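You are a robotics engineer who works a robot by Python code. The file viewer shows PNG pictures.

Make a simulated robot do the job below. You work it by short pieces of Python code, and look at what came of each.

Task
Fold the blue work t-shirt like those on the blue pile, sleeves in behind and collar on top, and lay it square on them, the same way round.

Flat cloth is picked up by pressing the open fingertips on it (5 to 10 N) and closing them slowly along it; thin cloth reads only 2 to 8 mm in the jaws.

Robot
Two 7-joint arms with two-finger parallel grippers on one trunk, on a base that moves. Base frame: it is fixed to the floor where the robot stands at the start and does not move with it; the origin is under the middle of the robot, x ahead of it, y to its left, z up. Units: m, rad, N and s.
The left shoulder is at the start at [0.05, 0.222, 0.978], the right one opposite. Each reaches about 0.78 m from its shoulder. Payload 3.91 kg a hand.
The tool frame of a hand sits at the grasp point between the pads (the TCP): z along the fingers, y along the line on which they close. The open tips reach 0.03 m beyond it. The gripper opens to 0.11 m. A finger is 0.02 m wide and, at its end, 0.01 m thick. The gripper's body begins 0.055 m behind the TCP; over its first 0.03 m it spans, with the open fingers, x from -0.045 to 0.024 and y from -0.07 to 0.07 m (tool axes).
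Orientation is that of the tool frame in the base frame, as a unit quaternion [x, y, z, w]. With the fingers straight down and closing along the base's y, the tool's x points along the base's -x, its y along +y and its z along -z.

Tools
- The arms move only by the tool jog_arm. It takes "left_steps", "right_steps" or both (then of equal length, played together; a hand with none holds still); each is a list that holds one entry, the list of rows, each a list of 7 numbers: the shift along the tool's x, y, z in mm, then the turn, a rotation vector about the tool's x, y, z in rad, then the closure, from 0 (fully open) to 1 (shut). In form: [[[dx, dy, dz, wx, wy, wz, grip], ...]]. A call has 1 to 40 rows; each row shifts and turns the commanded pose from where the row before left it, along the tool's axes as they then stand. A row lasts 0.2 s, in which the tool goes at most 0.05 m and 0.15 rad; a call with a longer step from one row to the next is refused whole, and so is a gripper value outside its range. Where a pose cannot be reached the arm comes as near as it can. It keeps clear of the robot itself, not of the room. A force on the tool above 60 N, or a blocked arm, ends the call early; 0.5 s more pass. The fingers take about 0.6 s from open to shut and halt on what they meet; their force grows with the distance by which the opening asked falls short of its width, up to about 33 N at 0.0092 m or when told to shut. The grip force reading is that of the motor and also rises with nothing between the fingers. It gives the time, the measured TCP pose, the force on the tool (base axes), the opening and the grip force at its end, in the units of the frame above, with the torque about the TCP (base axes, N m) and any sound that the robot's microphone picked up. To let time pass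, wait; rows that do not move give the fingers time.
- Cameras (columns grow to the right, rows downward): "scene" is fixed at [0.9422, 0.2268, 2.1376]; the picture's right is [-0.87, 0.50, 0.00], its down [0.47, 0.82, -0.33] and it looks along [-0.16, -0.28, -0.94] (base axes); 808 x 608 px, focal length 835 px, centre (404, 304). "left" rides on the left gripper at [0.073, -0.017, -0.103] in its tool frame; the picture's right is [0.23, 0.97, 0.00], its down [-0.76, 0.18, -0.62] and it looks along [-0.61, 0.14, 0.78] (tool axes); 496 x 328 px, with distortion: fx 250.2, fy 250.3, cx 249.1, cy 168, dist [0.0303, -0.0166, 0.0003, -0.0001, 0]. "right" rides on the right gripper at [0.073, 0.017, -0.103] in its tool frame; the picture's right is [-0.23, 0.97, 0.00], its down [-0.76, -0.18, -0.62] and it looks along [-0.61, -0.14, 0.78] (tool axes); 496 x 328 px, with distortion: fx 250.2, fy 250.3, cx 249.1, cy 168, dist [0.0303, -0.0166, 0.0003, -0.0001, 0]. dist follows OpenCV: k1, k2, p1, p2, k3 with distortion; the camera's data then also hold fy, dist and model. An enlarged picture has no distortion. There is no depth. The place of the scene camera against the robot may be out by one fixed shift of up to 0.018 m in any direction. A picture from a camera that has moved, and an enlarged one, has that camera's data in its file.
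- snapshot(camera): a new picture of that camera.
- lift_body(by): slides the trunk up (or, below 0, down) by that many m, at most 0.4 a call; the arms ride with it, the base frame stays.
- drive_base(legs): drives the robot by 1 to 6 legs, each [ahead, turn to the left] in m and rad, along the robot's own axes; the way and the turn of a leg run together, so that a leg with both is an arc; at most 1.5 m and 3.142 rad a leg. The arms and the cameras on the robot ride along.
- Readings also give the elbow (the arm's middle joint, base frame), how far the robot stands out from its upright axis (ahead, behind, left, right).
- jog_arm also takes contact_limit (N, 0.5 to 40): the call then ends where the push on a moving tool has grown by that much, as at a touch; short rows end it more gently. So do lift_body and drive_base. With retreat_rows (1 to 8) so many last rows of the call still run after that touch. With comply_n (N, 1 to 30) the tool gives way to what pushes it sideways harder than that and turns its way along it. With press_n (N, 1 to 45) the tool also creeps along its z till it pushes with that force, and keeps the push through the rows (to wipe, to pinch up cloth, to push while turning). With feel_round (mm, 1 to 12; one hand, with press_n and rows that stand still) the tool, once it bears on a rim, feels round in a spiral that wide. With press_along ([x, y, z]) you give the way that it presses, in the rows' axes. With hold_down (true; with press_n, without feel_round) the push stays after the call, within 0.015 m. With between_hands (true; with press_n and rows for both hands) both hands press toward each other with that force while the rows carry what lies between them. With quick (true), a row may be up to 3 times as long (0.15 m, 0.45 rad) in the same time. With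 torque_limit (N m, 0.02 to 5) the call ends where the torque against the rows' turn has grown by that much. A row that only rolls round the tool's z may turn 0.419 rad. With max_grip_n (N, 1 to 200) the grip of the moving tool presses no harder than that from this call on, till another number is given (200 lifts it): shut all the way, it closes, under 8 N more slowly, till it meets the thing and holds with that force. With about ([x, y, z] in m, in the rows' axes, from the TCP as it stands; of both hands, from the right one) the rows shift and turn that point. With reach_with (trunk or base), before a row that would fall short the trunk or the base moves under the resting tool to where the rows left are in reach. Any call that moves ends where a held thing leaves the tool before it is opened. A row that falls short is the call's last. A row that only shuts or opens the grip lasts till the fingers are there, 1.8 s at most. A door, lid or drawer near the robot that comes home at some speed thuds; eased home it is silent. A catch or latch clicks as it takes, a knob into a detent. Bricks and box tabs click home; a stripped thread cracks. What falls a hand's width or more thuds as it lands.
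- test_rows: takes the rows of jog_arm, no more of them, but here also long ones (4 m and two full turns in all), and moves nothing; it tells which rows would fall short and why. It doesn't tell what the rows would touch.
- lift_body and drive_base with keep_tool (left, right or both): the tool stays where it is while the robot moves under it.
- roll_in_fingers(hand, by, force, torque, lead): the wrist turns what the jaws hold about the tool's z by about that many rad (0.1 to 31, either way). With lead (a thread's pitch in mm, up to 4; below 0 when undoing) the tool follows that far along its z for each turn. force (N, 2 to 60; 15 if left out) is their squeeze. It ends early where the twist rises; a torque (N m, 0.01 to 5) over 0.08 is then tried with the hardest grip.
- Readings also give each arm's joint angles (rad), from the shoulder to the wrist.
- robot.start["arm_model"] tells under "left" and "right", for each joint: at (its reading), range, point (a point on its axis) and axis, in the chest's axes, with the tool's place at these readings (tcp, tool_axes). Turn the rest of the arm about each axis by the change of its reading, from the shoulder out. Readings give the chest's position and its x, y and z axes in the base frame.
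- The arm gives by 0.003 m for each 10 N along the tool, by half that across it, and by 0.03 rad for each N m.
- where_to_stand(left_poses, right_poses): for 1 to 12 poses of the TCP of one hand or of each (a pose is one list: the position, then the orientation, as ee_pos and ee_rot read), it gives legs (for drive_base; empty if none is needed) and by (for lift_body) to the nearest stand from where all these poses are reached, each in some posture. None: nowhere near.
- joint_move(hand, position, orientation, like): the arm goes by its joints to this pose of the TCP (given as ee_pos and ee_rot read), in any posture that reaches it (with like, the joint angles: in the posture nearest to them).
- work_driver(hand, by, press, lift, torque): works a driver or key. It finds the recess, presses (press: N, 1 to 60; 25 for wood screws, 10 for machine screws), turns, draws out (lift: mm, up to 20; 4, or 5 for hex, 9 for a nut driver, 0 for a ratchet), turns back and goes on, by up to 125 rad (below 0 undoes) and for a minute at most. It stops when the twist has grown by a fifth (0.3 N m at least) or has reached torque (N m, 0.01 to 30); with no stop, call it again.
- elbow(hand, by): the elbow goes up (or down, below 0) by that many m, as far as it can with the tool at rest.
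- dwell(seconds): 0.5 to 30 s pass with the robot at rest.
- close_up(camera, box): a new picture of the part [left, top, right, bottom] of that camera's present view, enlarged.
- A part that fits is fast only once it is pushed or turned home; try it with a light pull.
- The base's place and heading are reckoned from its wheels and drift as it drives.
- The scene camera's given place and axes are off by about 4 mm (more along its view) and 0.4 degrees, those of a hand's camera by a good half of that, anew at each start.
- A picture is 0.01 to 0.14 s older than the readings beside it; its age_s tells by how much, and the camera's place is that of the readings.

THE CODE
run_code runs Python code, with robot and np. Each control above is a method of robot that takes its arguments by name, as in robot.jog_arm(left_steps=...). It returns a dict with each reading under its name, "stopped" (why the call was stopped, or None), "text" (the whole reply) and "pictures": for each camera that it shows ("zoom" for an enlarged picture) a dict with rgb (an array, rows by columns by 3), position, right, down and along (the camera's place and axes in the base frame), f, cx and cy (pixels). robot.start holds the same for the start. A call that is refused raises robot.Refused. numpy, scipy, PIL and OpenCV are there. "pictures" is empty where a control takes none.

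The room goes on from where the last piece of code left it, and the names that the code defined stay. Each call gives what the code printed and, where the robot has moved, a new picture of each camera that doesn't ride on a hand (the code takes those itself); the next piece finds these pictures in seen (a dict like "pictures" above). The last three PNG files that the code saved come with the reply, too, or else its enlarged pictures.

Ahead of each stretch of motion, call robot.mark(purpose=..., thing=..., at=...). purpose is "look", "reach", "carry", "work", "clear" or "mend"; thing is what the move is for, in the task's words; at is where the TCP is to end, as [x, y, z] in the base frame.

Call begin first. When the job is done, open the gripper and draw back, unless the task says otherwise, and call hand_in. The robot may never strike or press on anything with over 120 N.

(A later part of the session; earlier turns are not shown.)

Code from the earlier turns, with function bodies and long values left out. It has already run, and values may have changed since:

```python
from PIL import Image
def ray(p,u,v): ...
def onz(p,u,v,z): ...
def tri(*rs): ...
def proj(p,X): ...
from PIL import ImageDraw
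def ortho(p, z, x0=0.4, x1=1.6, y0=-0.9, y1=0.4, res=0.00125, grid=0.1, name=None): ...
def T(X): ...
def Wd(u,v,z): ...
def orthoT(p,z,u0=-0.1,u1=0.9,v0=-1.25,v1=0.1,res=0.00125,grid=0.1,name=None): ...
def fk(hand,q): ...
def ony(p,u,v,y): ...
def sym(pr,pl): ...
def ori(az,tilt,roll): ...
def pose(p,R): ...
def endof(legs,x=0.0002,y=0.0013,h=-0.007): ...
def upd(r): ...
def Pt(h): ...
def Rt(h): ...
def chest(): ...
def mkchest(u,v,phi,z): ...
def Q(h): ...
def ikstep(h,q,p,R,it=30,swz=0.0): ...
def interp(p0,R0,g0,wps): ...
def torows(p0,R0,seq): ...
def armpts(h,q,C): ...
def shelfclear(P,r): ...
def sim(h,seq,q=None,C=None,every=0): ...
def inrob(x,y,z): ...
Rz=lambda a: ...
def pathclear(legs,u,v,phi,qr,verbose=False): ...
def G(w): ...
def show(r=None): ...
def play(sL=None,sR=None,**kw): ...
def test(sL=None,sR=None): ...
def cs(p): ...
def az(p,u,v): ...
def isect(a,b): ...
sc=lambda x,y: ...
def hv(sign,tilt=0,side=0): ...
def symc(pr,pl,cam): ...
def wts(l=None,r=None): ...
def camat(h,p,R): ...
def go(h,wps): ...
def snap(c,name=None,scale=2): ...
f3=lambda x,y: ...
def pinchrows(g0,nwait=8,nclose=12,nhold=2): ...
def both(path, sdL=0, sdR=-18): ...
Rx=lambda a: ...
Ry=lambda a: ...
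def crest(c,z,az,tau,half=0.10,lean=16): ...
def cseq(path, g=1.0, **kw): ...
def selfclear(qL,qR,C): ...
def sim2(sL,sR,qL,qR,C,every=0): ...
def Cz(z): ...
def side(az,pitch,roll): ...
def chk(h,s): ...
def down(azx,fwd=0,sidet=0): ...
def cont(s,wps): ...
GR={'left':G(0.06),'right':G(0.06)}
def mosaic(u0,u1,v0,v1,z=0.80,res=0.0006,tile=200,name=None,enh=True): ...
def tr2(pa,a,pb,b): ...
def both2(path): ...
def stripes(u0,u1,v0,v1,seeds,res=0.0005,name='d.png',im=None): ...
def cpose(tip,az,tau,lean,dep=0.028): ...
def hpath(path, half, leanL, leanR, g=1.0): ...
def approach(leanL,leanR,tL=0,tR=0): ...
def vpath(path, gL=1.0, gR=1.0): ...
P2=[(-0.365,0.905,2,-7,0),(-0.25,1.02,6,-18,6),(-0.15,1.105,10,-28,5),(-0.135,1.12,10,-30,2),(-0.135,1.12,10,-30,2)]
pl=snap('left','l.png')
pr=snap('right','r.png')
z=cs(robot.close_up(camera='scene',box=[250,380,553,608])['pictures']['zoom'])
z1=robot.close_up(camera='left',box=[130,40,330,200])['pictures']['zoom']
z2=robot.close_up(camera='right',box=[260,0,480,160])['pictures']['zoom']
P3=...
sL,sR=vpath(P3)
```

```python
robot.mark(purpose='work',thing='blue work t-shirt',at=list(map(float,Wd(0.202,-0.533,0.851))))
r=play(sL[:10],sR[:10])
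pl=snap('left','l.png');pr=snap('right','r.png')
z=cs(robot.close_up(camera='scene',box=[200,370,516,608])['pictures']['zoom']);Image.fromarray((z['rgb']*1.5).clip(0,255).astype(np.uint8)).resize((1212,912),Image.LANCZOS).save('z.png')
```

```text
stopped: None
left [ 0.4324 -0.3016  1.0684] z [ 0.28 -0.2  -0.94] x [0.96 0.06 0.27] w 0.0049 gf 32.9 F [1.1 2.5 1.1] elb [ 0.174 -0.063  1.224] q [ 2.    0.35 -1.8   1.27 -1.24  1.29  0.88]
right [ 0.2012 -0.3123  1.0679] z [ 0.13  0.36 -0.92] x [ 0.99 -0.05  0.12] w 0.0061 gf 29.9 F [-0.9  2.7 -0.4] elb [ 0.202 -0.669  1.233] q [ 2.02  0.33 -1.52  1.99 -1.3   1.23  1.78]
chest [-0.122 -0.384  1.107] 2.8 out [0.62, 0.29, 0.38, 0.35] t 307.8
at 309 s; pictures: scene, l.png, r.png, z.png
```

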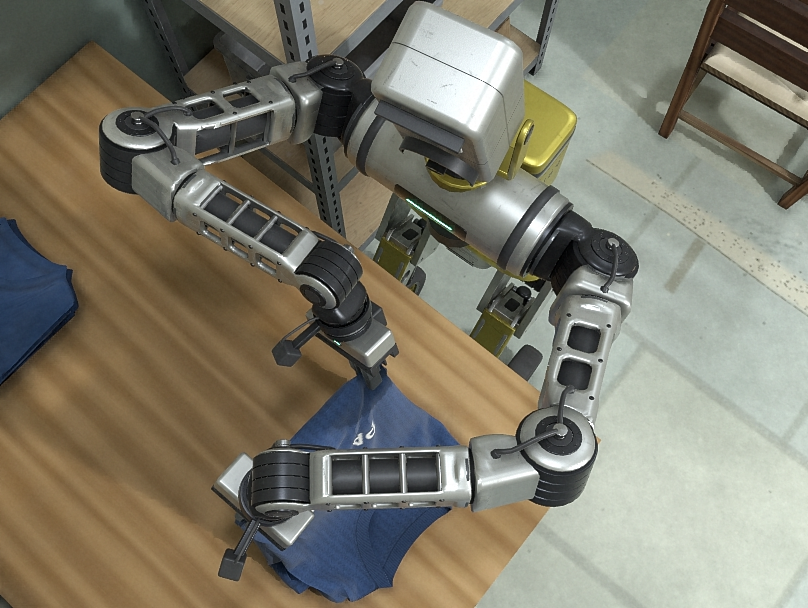

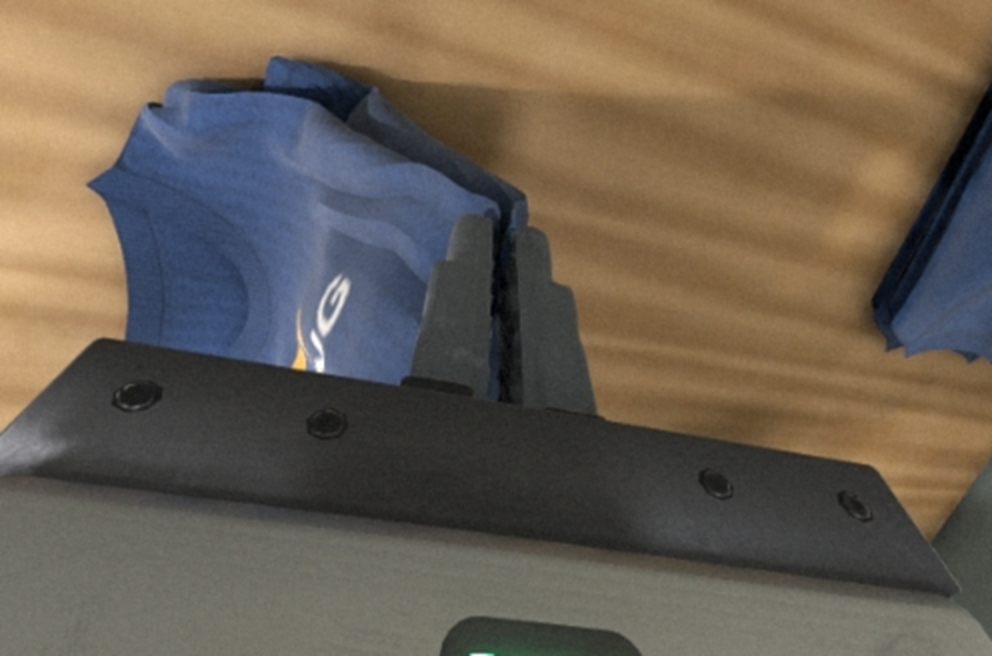

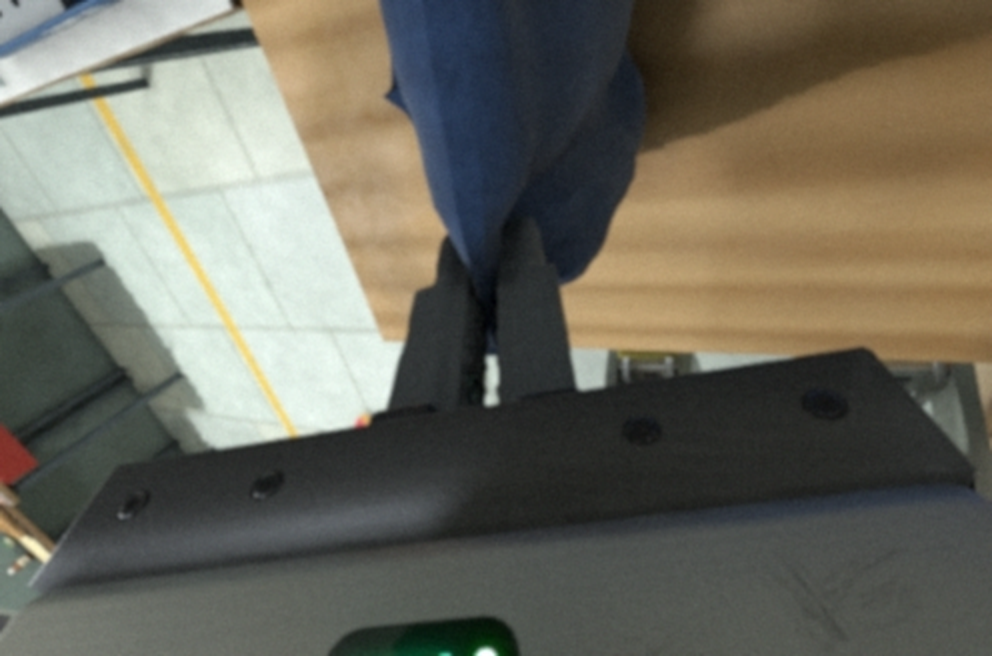

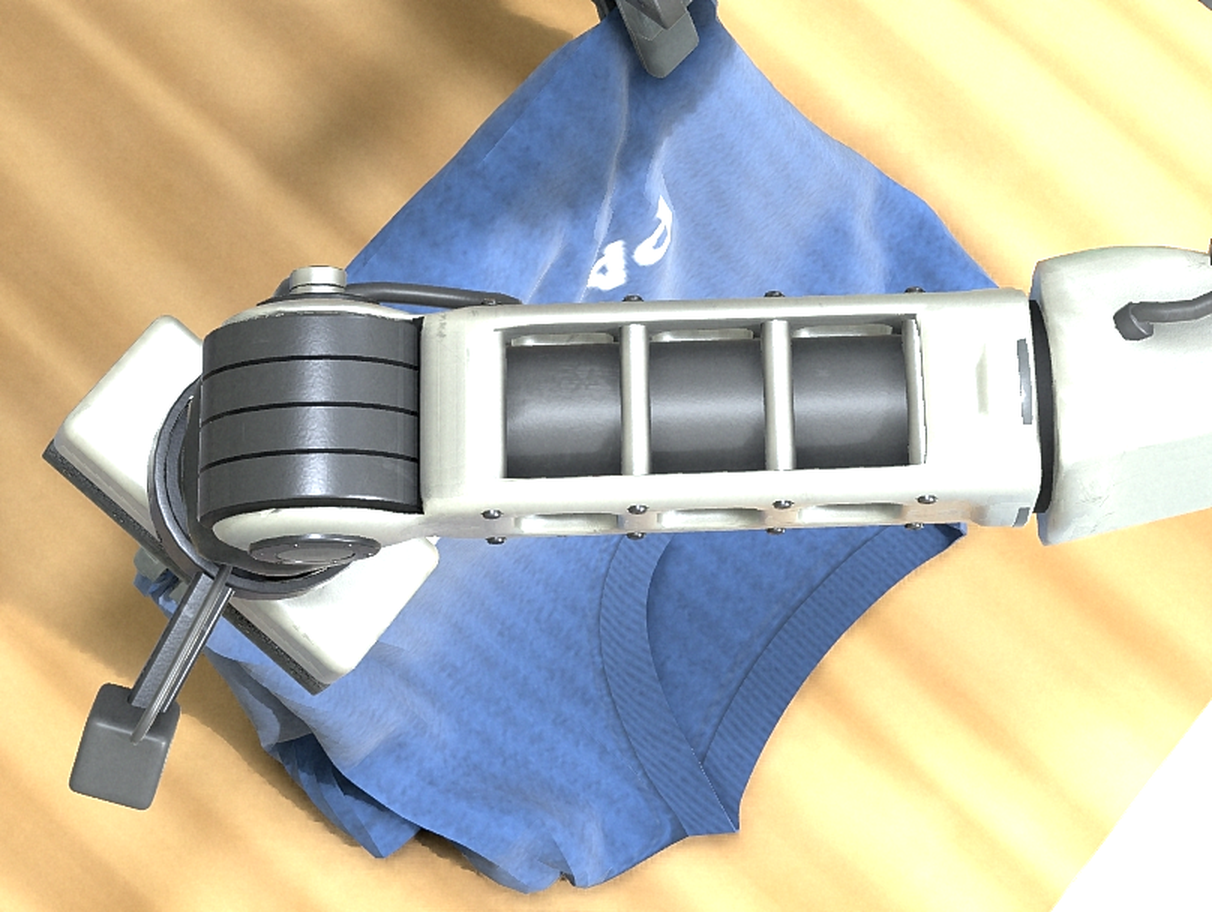

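```python
r=play(sL[10:],sR[10:])
pl=snap('left','l.png');pr=snap('right','r.png')
im=mosaic(0.10,0.56,-0.70,-0.04,z=0.81,res=0.0005,name='m.png',enh=False)
```

```text
stopped: None
left [ 0.4314 -0.522   0.8496] z [ 0.28 -0.36 -0.89] x [0.96 0.11 0.25] w 0.0049 gf 33.3 F [0.5 1.7 1.7] elb [ 0.206 -0.233  1.086] q [ 1.52 -0.23 -1.88  0.8  -1.42  0.85  1.04]
right [ 0.2025 -0.5325  0.8509] z [ 0.14  0.21 -0.97] x [ 0.99 -0.03  0.14] w 0.0061 gf 30.1 F [0.1 1.  1.1] elb [ 0.117 -0.842  1.118] q [ 1.69  1.04 -2.02  2.4  -1.92  1.07  1.49]
chest [-0.122 -0.384  1.107] 2.8 out [0.61, 0.29, 0.29, 0.54] t 312.0
at 316 s; pictures: scene, l.png, r.png, m.png
```

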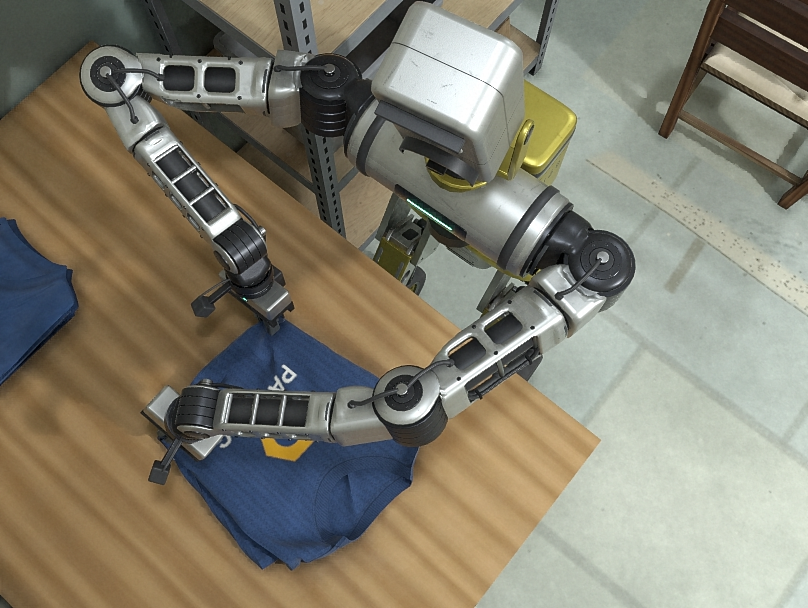

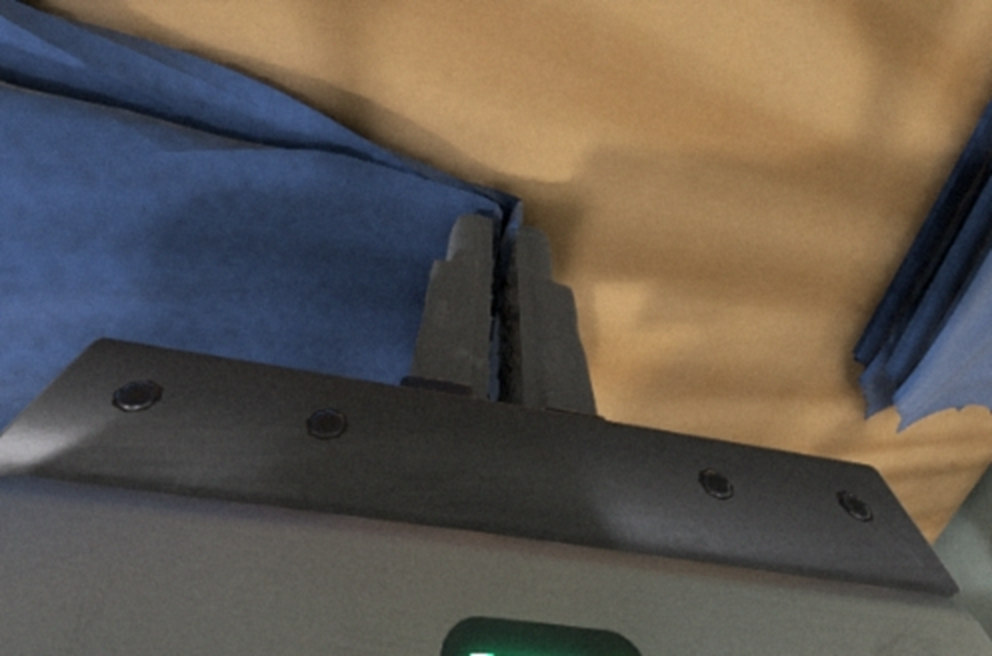

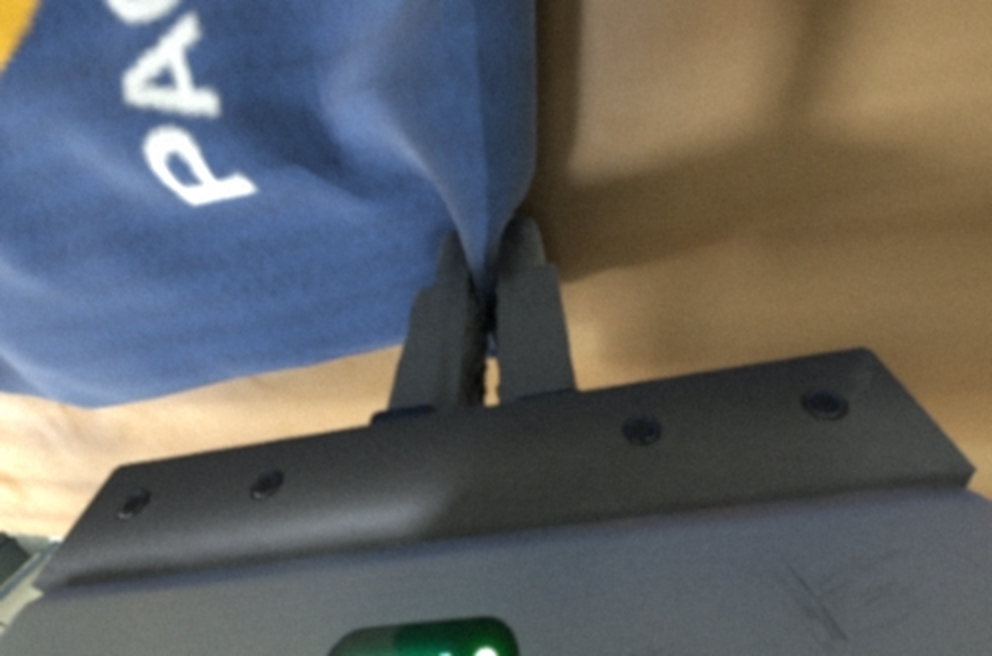

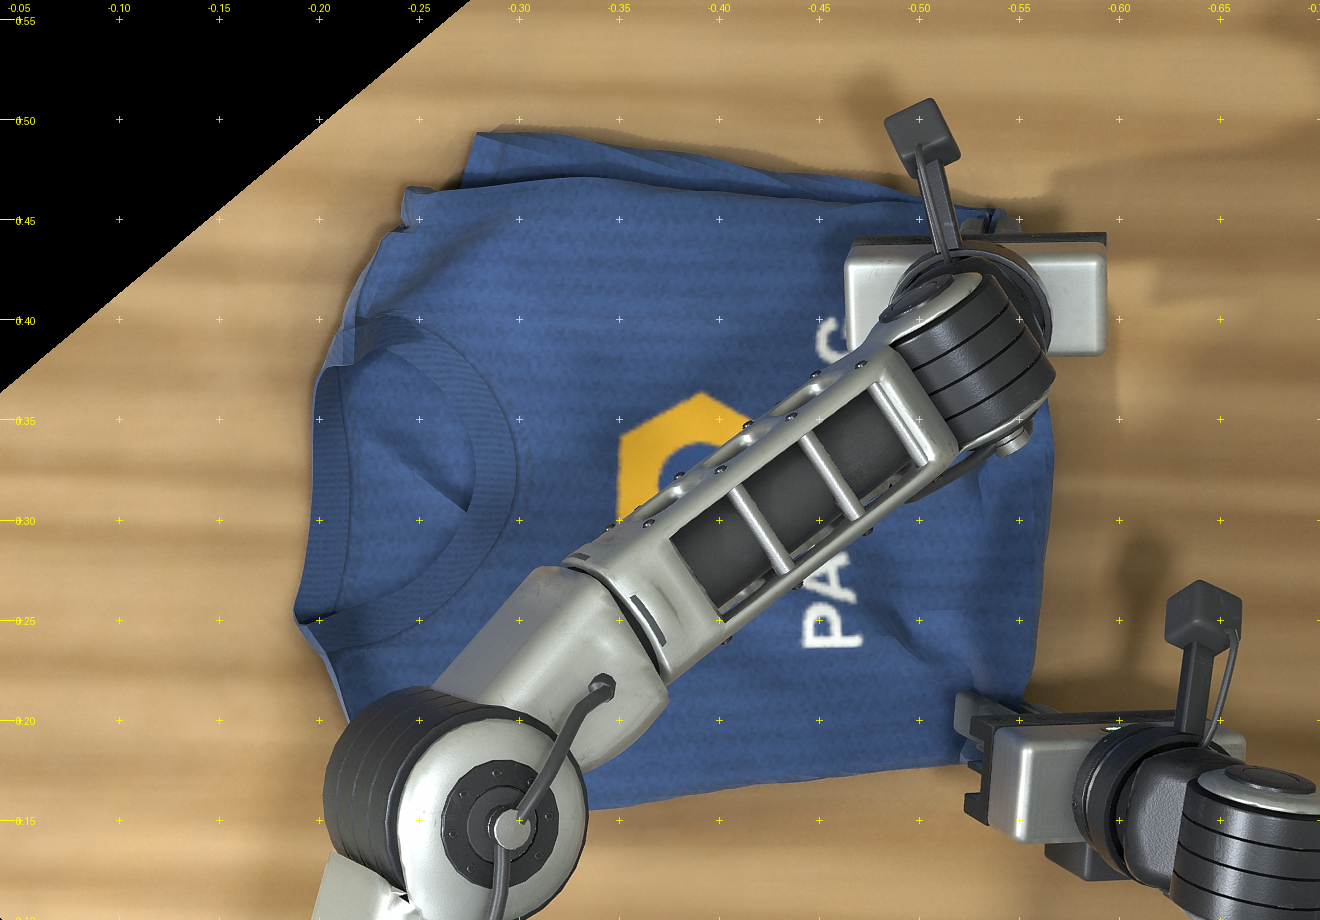

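```python
z=cs(robot.close_up(camera='scene',box=[235,470,400,594])['pictures']['zoom']);Image.fromarray((z['rgb']*1.7).clip(0,255).astype(np.uint8)).resize((1212,912),Image.LANCZOS).save('z.png')
z3=cs(robot.close_up(camera='scene',box=[300,400,450,513])['pictures']['zoom']);Image.fromarray((z3['rgb']*1.7).clip(0,255).astype(np.uint8)).resize((1212,912),Image.LANCZOS).save('z3.png')
z4=cs(robot.close_up(camera='scene',box=[150,440,315,564])['pictures']['zoom']);Image.fromarray((z4['rgb']*1.7).clip(0,255).astype(np.uint8)).resize((1212,912),Image.LANCZOS).save('z4.png')
```

```text
at 317 s; pictures: z.png, z3.png, z4.png
```

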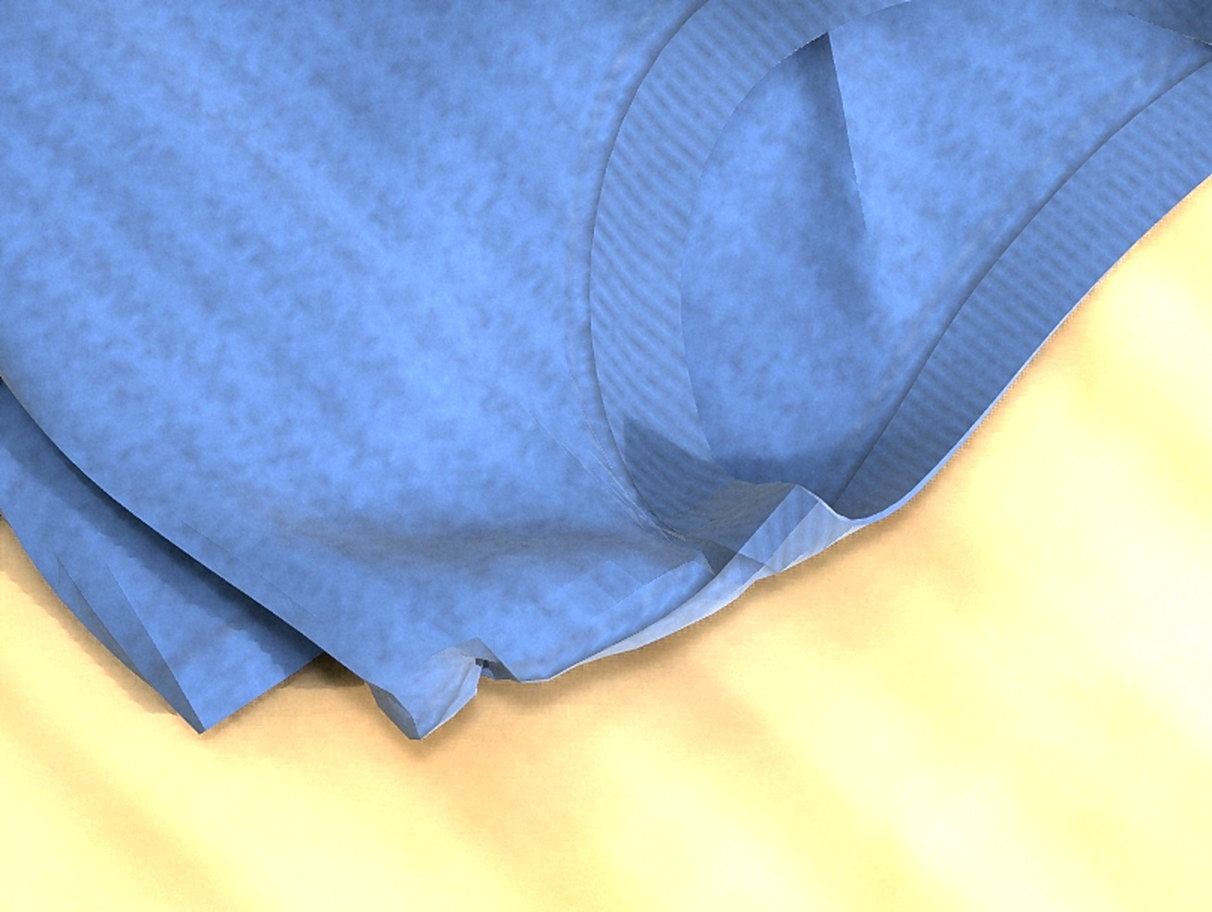

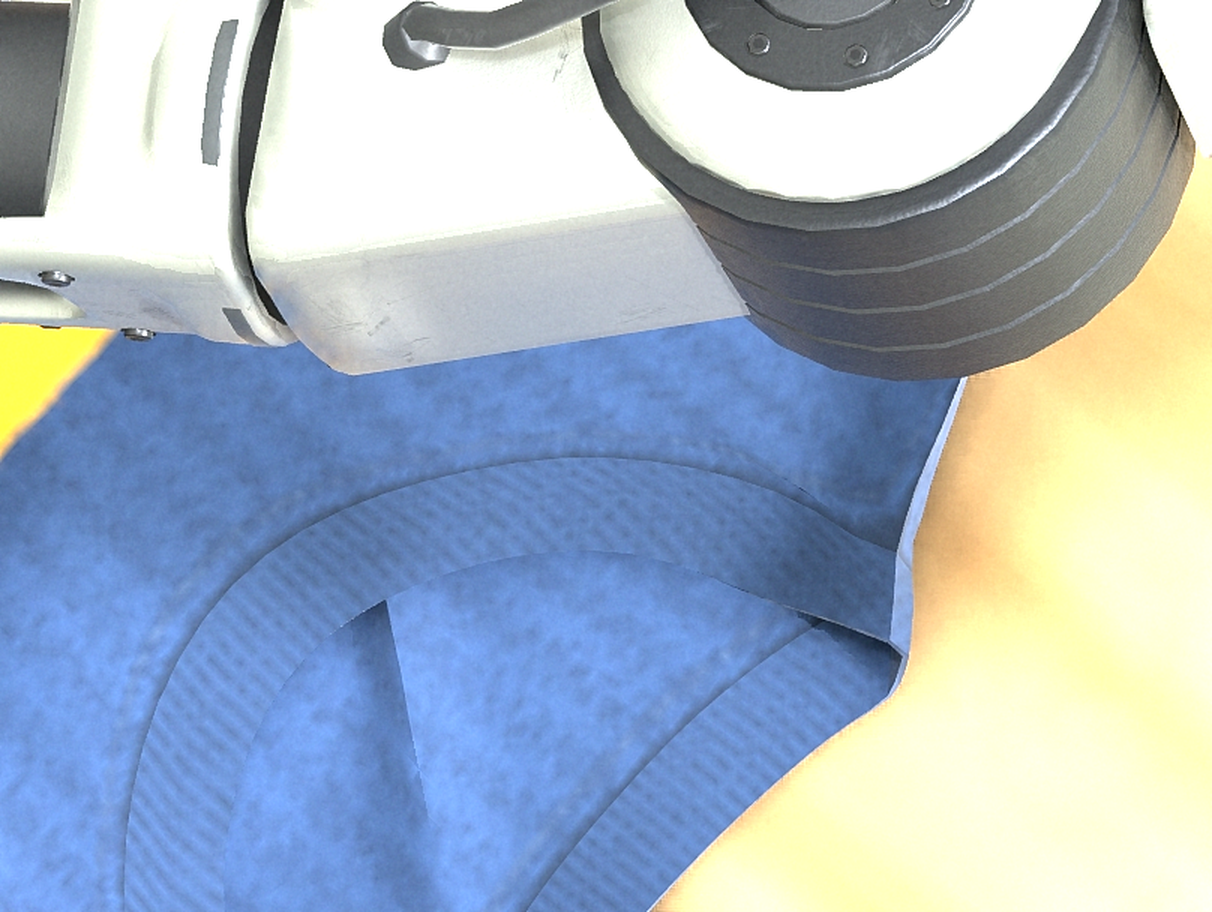

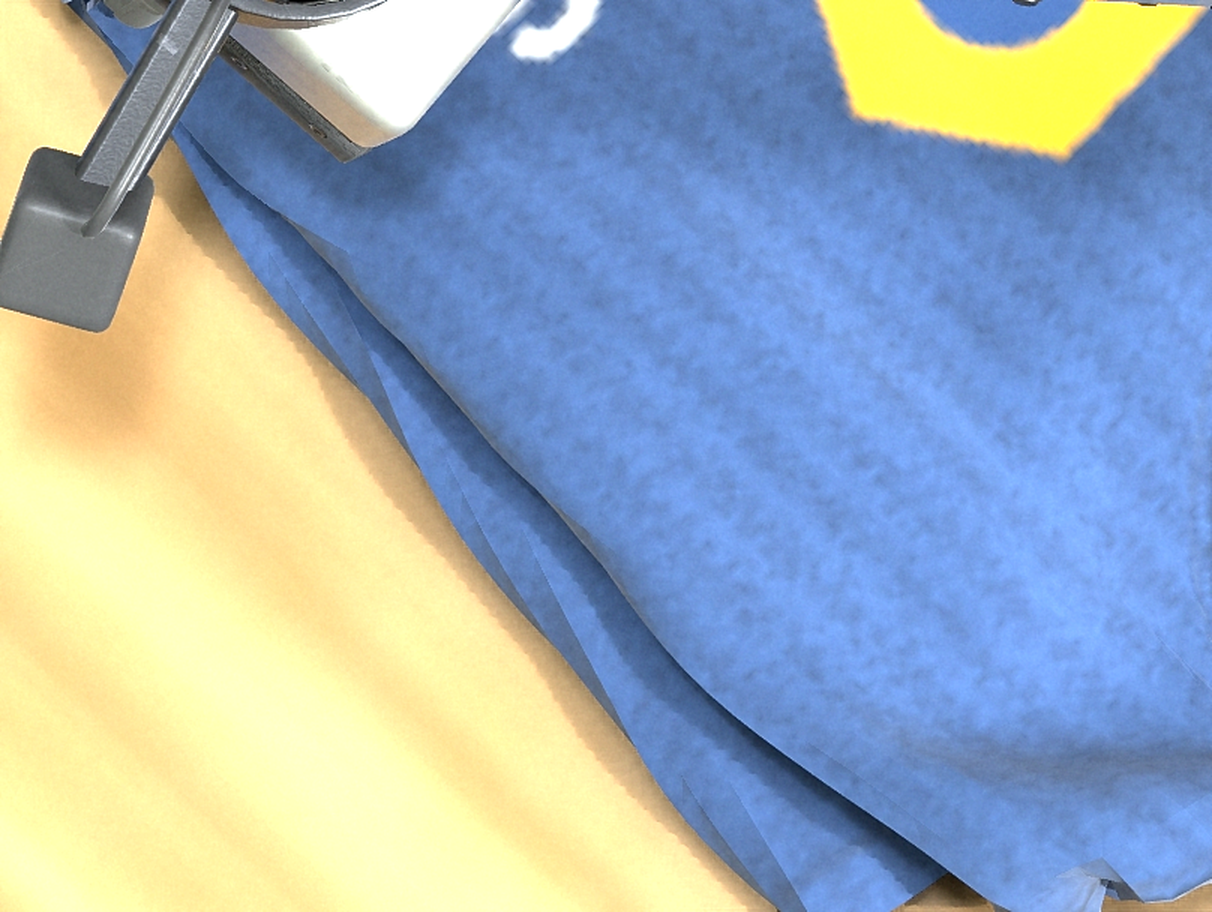

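```python
pl0=Pt('left');Rl0=Rt('left')
sL=go('left',[(pl0+[0,-0.004,0.008],None,G(0.03),2),(pl0+[0,-0.018,0.014],None,G(0.04),1),(pl0+[0,-0.045,0.02],None,G(0.04),2),(pl0+[-0.005,-0.045,0.06],None,None,2),((0.40,-0.40,0.99),down(-15,18,-8),None,5),((0.30,-0.04,1.03),down(-60,15,0),G(0.04),10)])
print(chk('left',sL));qs,w=sim('left',sL,None,None,4);print(w,np.array([selfclear(q,Q('right'),chest()) for q in qs]).min(0));test(sL,None)
```

```text
(np.float64(37.6), np.float64(0.089), 22)
   3 [ 0.431 -0.554  0.867] q [ 1.52 -0.36 -1.85  0.63 -1.39  0.91  0.99] elb [ 0.19 -0.27  1.09] err 0.000 0.00
   7 [ 0.421 -0.534  0.926] q [ 1.55 -0.24 -1.57  0.85 -1.68  1.14  1.05] elb [ 0.21 -0.23  1.1 ] err 0.000 0.00
   11 [ 0.4  -0.4   0.99] q [ 1.73  0.16 -1.58  1.36 -1.65  1.36  0.89] elb [ 0.21 -0.12  1.15] err 0.000 0.00
   15 [ 0.36  -0.256  1.006] q [ 1.78  0.61 -1.57  1.75 -1.59  1.45  0.51] elb [0.16 0.01 1.16] err 0.000 0.00
   19 [ 0.32  -0.112  1.022] q [ 1.84  1.03 -1.56  1.91 -1.54  1.55 -0.06] elb [0.07 0.09 1.15] err 0.000 0.00
   21 [ 0.3  -0.04  1.03] q [ 1.86  1.22 -1.56  1.91 -1.54  1.6  -0.4 ] elb [0.02 0.12 1.14] err 0.000 0.00
[0.006 0.011 0.431 0.173] [0.059 0.105]
test: left hand would fall short: row 5 (row 5: joint 2 at its end (1 is at the shoulder); short by 0.004 m and 0.0 rad; another posture of the arm reaches the last pose; with reach_with the robot looks for a place from which the rows are in reach)
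at 317 s; pictures: scene
```

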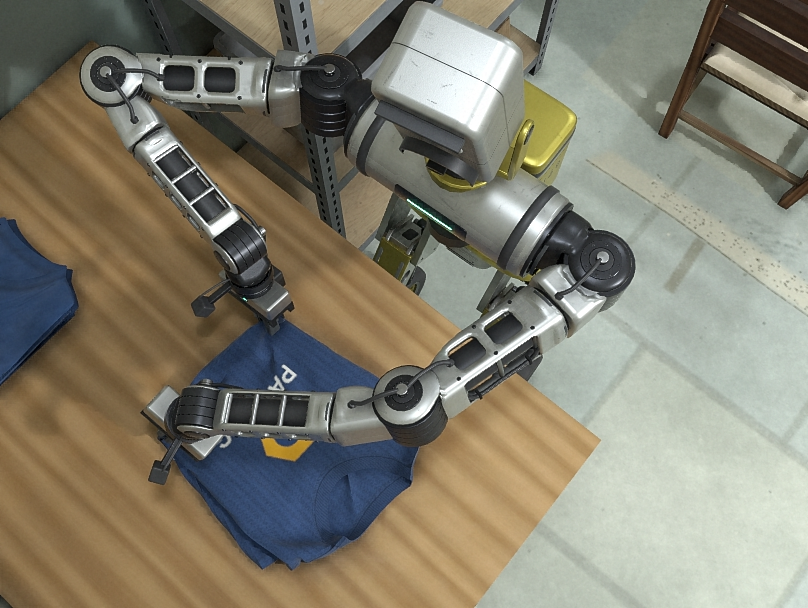

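```python
R2=Rx(-3)@Rl0
sL=go('left',[(pl0+[0,-0.004,0.008],None,G(0.03),2),(pl0+[0,-0.018,0.013],R2,G(0.036),1),(pl0+[0,-0.04,0.018],None,G(0.036),2),(pl0+[-0.005,-0.04,0.06],None,None,2),((0.40,-0.40,0.99),down(-15,18,-8),None,5),((0.30,-0.04,1.03),down(-60,15,0),G(0.04),10)])
print(chk('left',sL));qs,w=sim('left',sL);print(w);t=robot.test_rows(left_steps=torows(Pt('left'),Rt('left'),sL))['text'];print(t)
if 'every row' in t:
    robot.mark(purpose='clear',thing='blue work t-shirt',at=list(map(float,Wd(0.30,-0.04,1.03))))
    r=play(sL,None);GR['left']=G(0.04)
    im=mosaic(0.10,0.56,-0.70,-0.10,z=0.815,res=0.0005,name='m.png',enh=False)
    pl=snap('left','l.png')
```

```text
(np.float64(37.6), np.float64(0.097), 22)
[0.    0.    0.431 0.173]
every row is in reach
stopped: None
left [ 0.3016 -0.0401  1.031 ] z [ 0.26 -0.   -0.97] x [ 0.48 -0.87  0.13] w 0.0389 gf 0.0 F [-0.7 -1.9  1.7] elb [0.012 0.116 1.174] q [ 2.19  1.19 -1.94  1.91 -1.45  1.48 -0.42]
right [ 0.2027 -0.5326  0.851 ] z [ 0.14  0.21 -0.97] x [ 0.99 -0.03  0.14] w 0.0061 gf 30.0 F [-1.   1.9  0.8] elb [ 0.117 -0.842  1.118] q [ 1.69  1.04 -2.02  2.4  -1.92  1.07  1.49]
chest [-0.122 -0.384  1.107] 2.8 out [0.48, 0.29, 0.56, 0.54] t 321.9
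at 323 s; pictures: scene, m.png, l.png
```

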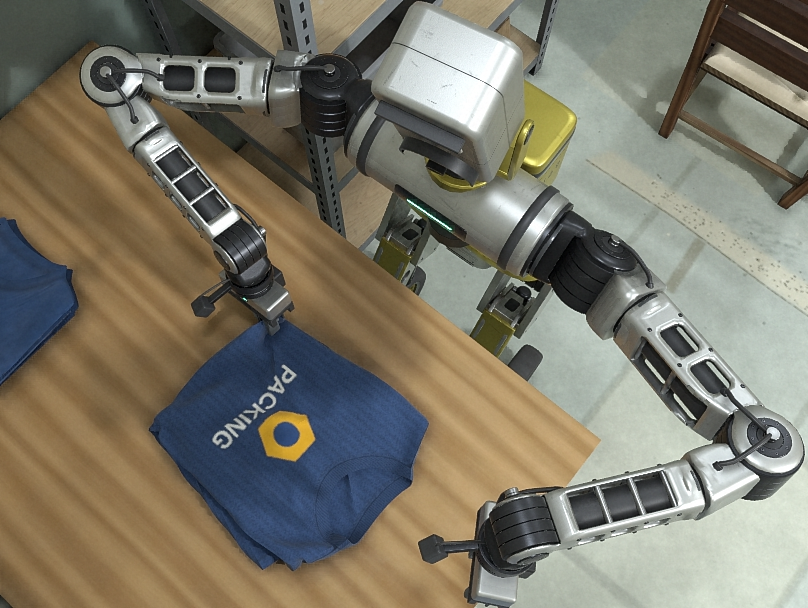

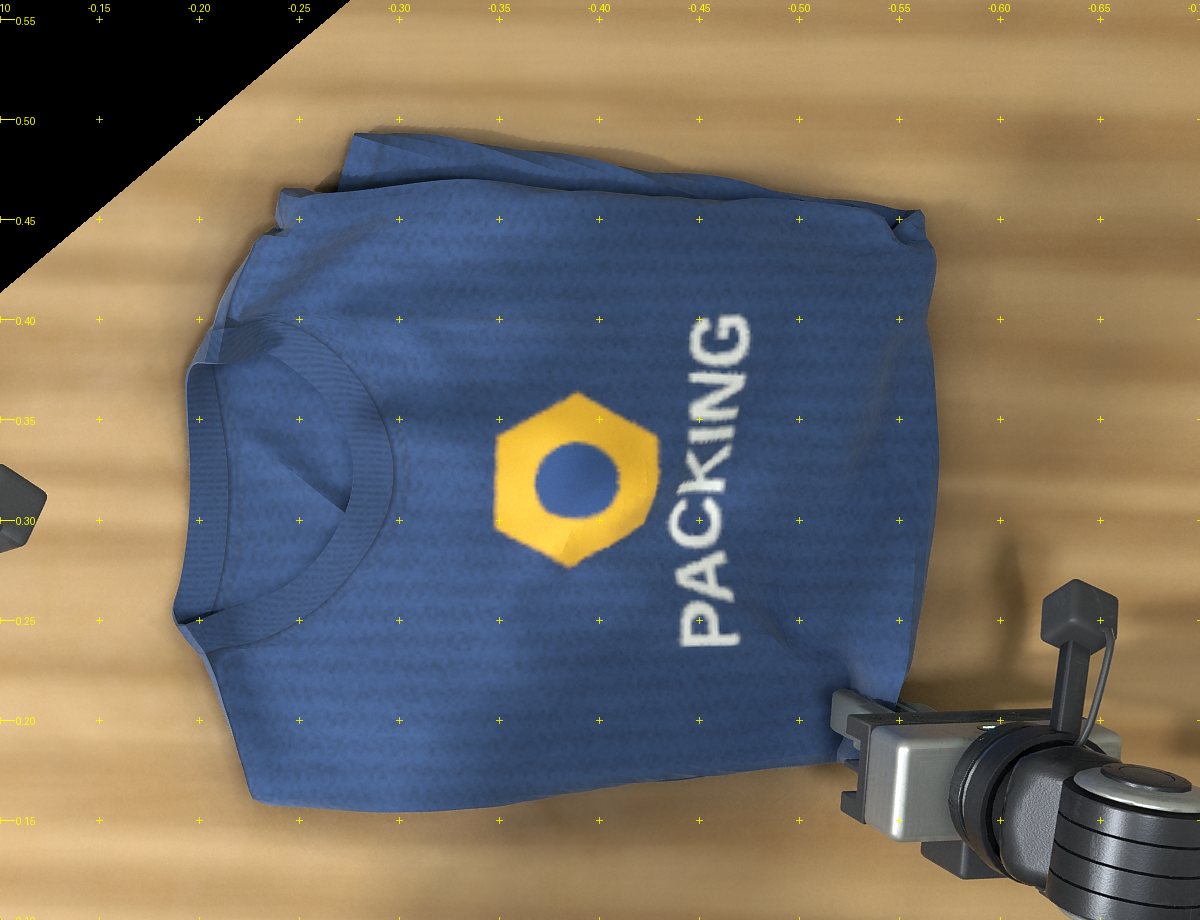

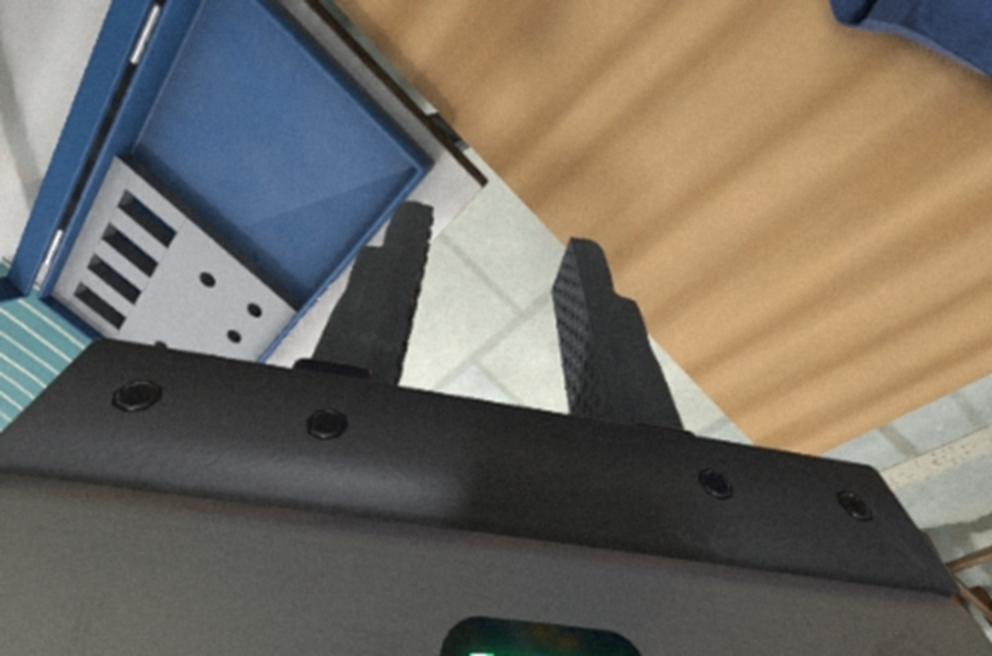

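```python
pr=snap('right')
zr=robot.close_up(camera='right',box=[0,0,230,200])['pictures']['zoom'];Image.fromarray((zr['rgb']*1.5).clip(0,255).astype(np.uint8)).resize((zr['rgb'].shape[1]*2,zr['rgb'].shape[0]*2),Image.LANCZOS).save('z2.png');print(zr['rgb'].shape)
z=cs(robot.close_up(camera='scene',box=[135,305,455,585])['pictures']['zoom']);Image.fromarray((z['rgb']*1.7).clip(0,255).astype(np.uint8)).resize((z['rgb'].shape[1]*2,z['rgb'].shape[0]*2),Image.LANCZOS).save('z.png');print(z['rgb'].shape)
```

```text
(324, 496, 3)
(608, 808, 3)
at 323 s; pictures: z2.png, z.png
```

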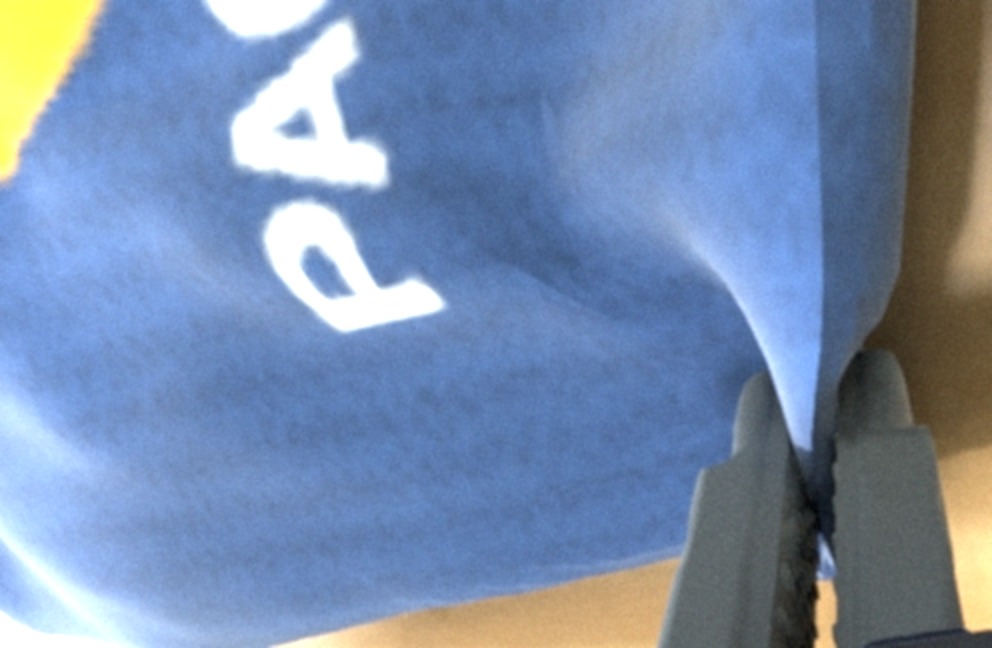

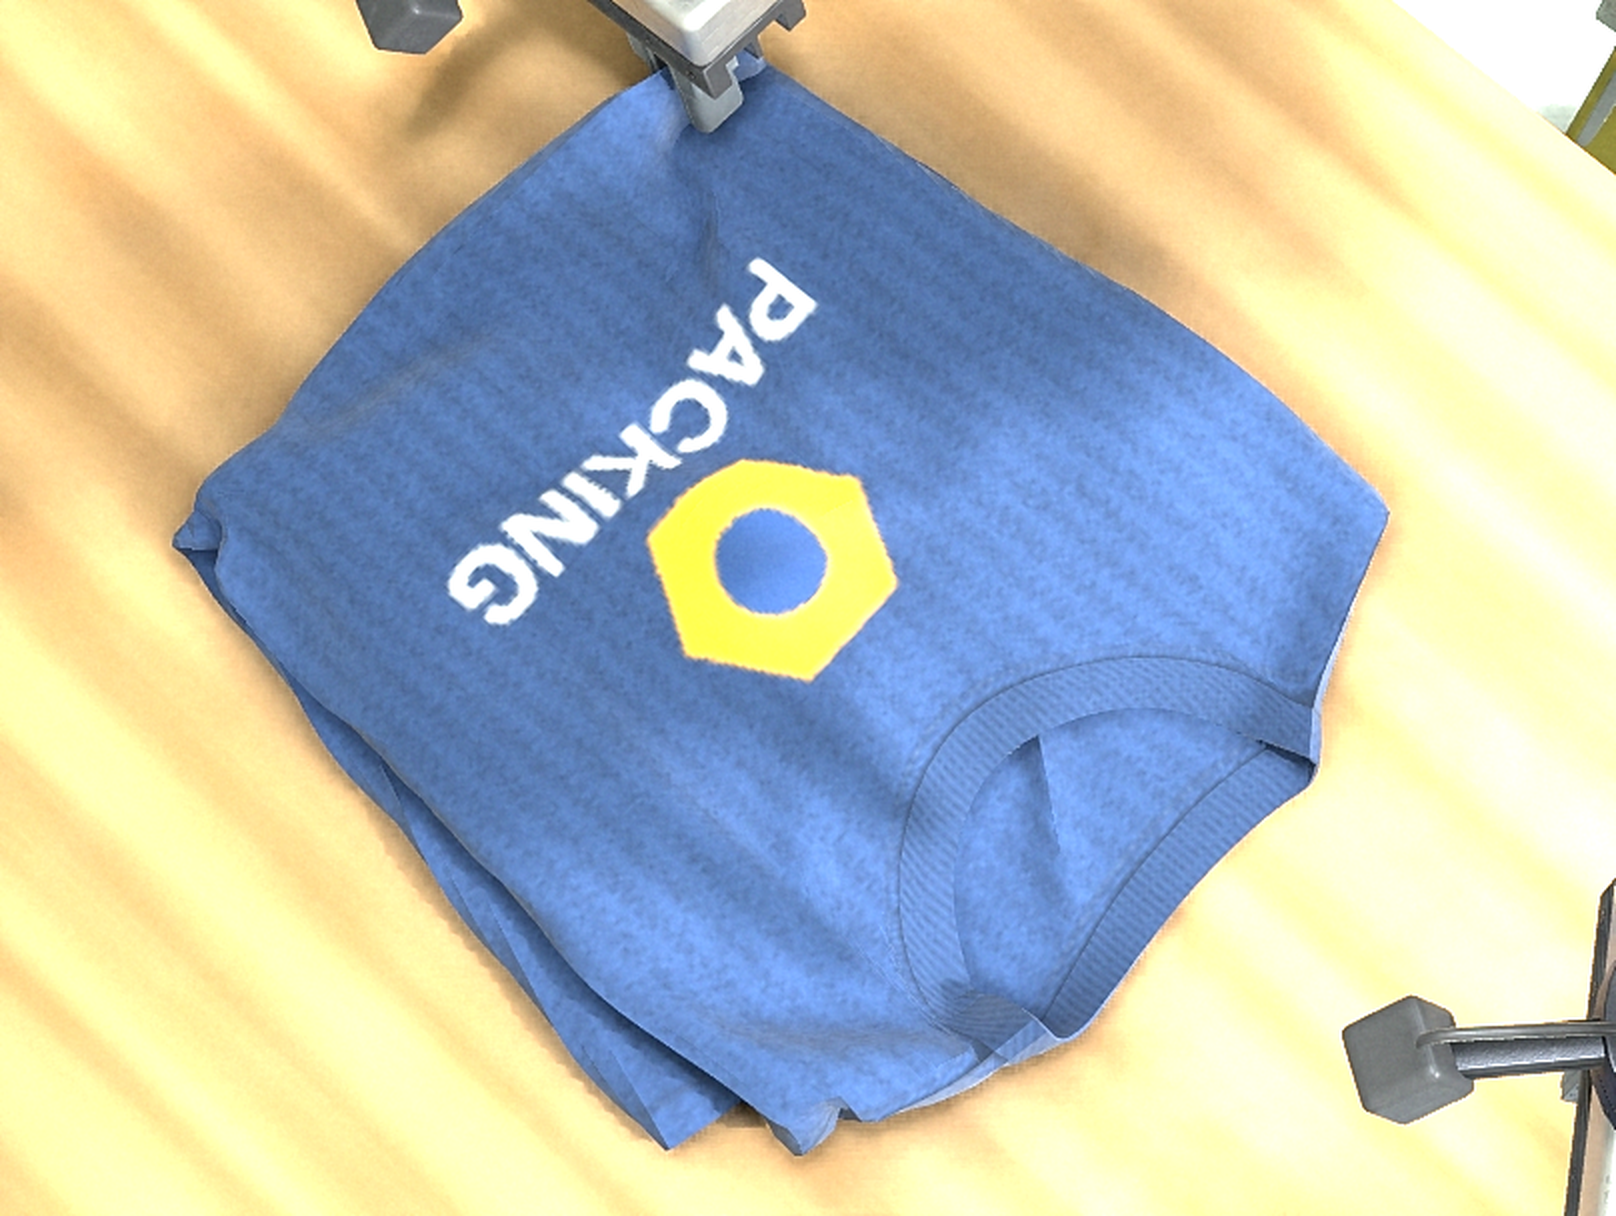

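```python
for nm,a,b in [('P top',(817,303),(345,330)),('P foot',(762,258),(445,305)),('A foot',(727,305),(388,185)),('A top',(767,372),(235,160)),('A foot2',(690,360),(352,18)),('logo',(860,477),(12,180))]:
    print(nm,tr2(z,(a[0]/2,a[1]/2),zr,(b[0]/2,b[1]/2)))
zl=robot.close_up(camera='left',box=[400,0,496,60])['pictures']['zoom'];Image.fromarray((zl['rgb']*1.7).clip(0,255).astype(np.uint8)).resize((992,656),Image.LANCZOS).save('z1.png')
```

```text
P top (array([ 0.2385, -0.4364,  0.83  ]), array([0.0002, 0.0002]))
P foot (array([ 0.2394, -0.463 ,  0.8322]), array([0.0005, 0.0005]))
A foot (array([ 0.2602, -0.4613,  0.8304]), array([0., 0.]))
A top (array([ 0.2696, -0.4329,  0.8304]), array([0.0003, 0.0003]))
A foot2 (array([ 0.284 , -0.4605,  0.8205]), array([0.0006, 0.0006]))
logo (array([ 0.2768, -0.3804,  0.8312]), array([0.0004, 0.0004]))
at 323 s; pictures: z1.png
```

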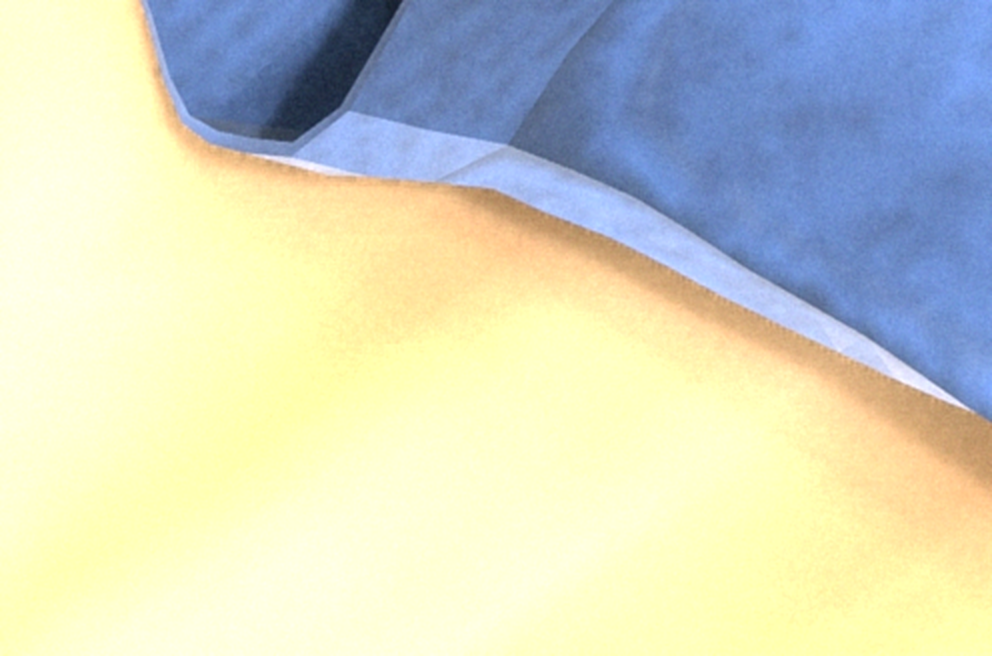

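```python
import matplotlib
```

```text
Traceback (most recent call last):
  File "code130", line 1, in <module>
    import matplotlib
ModuleNotFoundError: No module named 'matplotlib'
at 323 s; pictures: none, as the robot has not moved
```

```python
# package outline in its own frame (x forward to the fold, y left), origin at the friction centre
cen0=np.array([0.32,-0.39])
def R2(a): a=np.radians(a);return np.array([[np.cos(a),-np.sin(a)],[np.sin(a),np.cos(a)]])
outl=np.array([(0.18,-0.562),(0.316,-0.57),(0.452,-0.563),(0.493,-0.277),(0.465,-0.24),(0.40,-0.20),(0.25,-0.187),(0.16,-0.227),(0.154,-0.30),(0.167,-0.42)])
outl=(outl-cen0)@R2(-90)
pile=np.array([(0.71,-1.08),(0.71,-0.797),(0.385,-0.797),(0.348,-0.86),(0.36,-0.939),(0.348,-1.015),(0.385,-1.08)])
def drag(c,az,rb,pts,cc=0.125):
    c=np.array(c,float);tr=[(c.copy(),az)]
    p=c+R2(az)@rb
    for q in pts:
        q=np.array(q,float);n=max(1,int(np.linalg.norm(q-p)/0.004));d=(q-p)/n
        for _ in range(n):
            r_=R2(az)@rb;az+=np.degrees((r_[0]*d[1]-r_[1]*d[0])/(r_@r_+cc**2));p=p+d;c=p-R2(az)@rb;tr.append((c.copy(),az))
    return tr
def draw(trs,name):
    S=900;I=Image.new('RGB',(int(1.15*S),int(0.85*S)),(235,215,175));d=ImageDraw.Draw(I)
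    f=lambda X:[((-x[1]-0.05)*S,(0.8-x[0])*S) for x in X]
    d.polygon(f(pile),fill=(120,140,190))
    for tr,col in trs:
        for k in list(range(0,len(tr),max(1,len(tr)//4)))+[len(tr)-1]:
            c,az=tr[k];X=c+outl@R2(az).T;d.line(f(np.vstack([X,X[:1]])),fill=col,width=3 if k==len(tr)-1 else 1)
    d.line(f([(0,0),(0,-1.2)]),fill=0);I.save(name)
tip1=(Pt('right')+0.028*Rt('right')[:,2])[:2];rb1=(tip1-cen0)@R2(-90);print(rb1)
rb2=np.array([0.028,-0.132])
for e in [(0.42,-0.82),(0.46,-0.82),(0.50,-0.82),(0.54,-0.82)]:
  for cc in (0.10,0.125,0.15):
    t1=drag(cen0,-90,rb1,[e],cc);c,az=t1[-1];p2=c+R2(az)@rb2
    t2=drag(c,az,rb2,[(0.562,-1.068)],cc)
    print(e,cc,'az1 %.1f'%az,'pinch2',p2.round(3),'corner',(c+R2(az)@outl[0]).round(3),'final az %.1f'%t2[-1][1],t2[-1][0].round(3))
t1=drag(cen0,-90,rb1,[(0.47,-0.82)]);t2=drag(*t1[-1],rb2,[(0.562,-1.068)]);draw([(t1,(200,0,0)),(t2,(0,110,0))],'plan.png')
```

```text
[ 0.13675048 -0.11331549]
(0.42, -0.82) 0.1 az1 -32.9 pinch2 [ 0.319 -0.777] corner [ 0.435 -0.862] final az 17.2 [ 0.496 -0.95 ]
(0.42, -0.82) 0.125 az1 -36.6 pinch2 [ 0.322 -0.77 ] corner [ 0.432 -0.862] final az 11.8 [ 0.508 -0.944]
(0.42, -0.82) 0.15 az1 -40.7 pinch2 [ 0.325 -0.763] corner [ 0.429 -0.863] final az 5.3 [ 0.522 -0.939]
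(0.46, -0.82) 0.1 az1 -27.7 pinch2 [ 0.355 -0.786] corner [ 0.479 -0.86 ] final az 14.0 [ 0.503 -0.947]
(0.46, -0.82) 0.125 az1 -31.6 pinch2 [ 0.358 -0.779] corner [ 0.476 -0.861] final az 9.0 [ 0.514 -0.942]
(0.46, -0.82) 0.15 az1 -36.0 pinch2 [ 0.361 -0.771] corner [ 0.473 -0.862] final az 3.0 [ 0.527 -0.938]
(0.5, -0.82) 0.1 az1 -22.7 pinch2 [ 0.392 -0.795] corner [ 0.522 -0.858] final az 10.4 [ 0.511 -0.943]
(0.5, -0.82) 0.125 az1 -26.8 pinch2 [ 0.395 -0.788] corner [ 0.519 -0.86 ] final az 5.9 [ 0.521 -0.94 ]
(0.5, -0.82) 0.15 az1 -31.4 pinch2 [ 0.397 -0.779] corner [ 0.516 -0.861] final az 0.5 [ 0.533 -0.936]
(0.54, -0.82) 0.1 az1 -18.1 pinch2 [ 0.431 -0.804] corner [ 0.565 -0.856] final az 6.4 [ 0.519 -0.94 ]
(0.54, -0.82) 0.125 az1 -22.2 pinch2 [ 0.432 -0.796] corner [ 0.563 -0.858] final az 2.6 [ 0.528 -0.937]
(0.54, -0.82) 0.15 az1 -27.0 pinch2 [ 0.435 -0.787] corner [ 0.559 -0.86 ] final az -2.2 [ 0.539 -0.935]
at 323 s; pictures: plan.png
```

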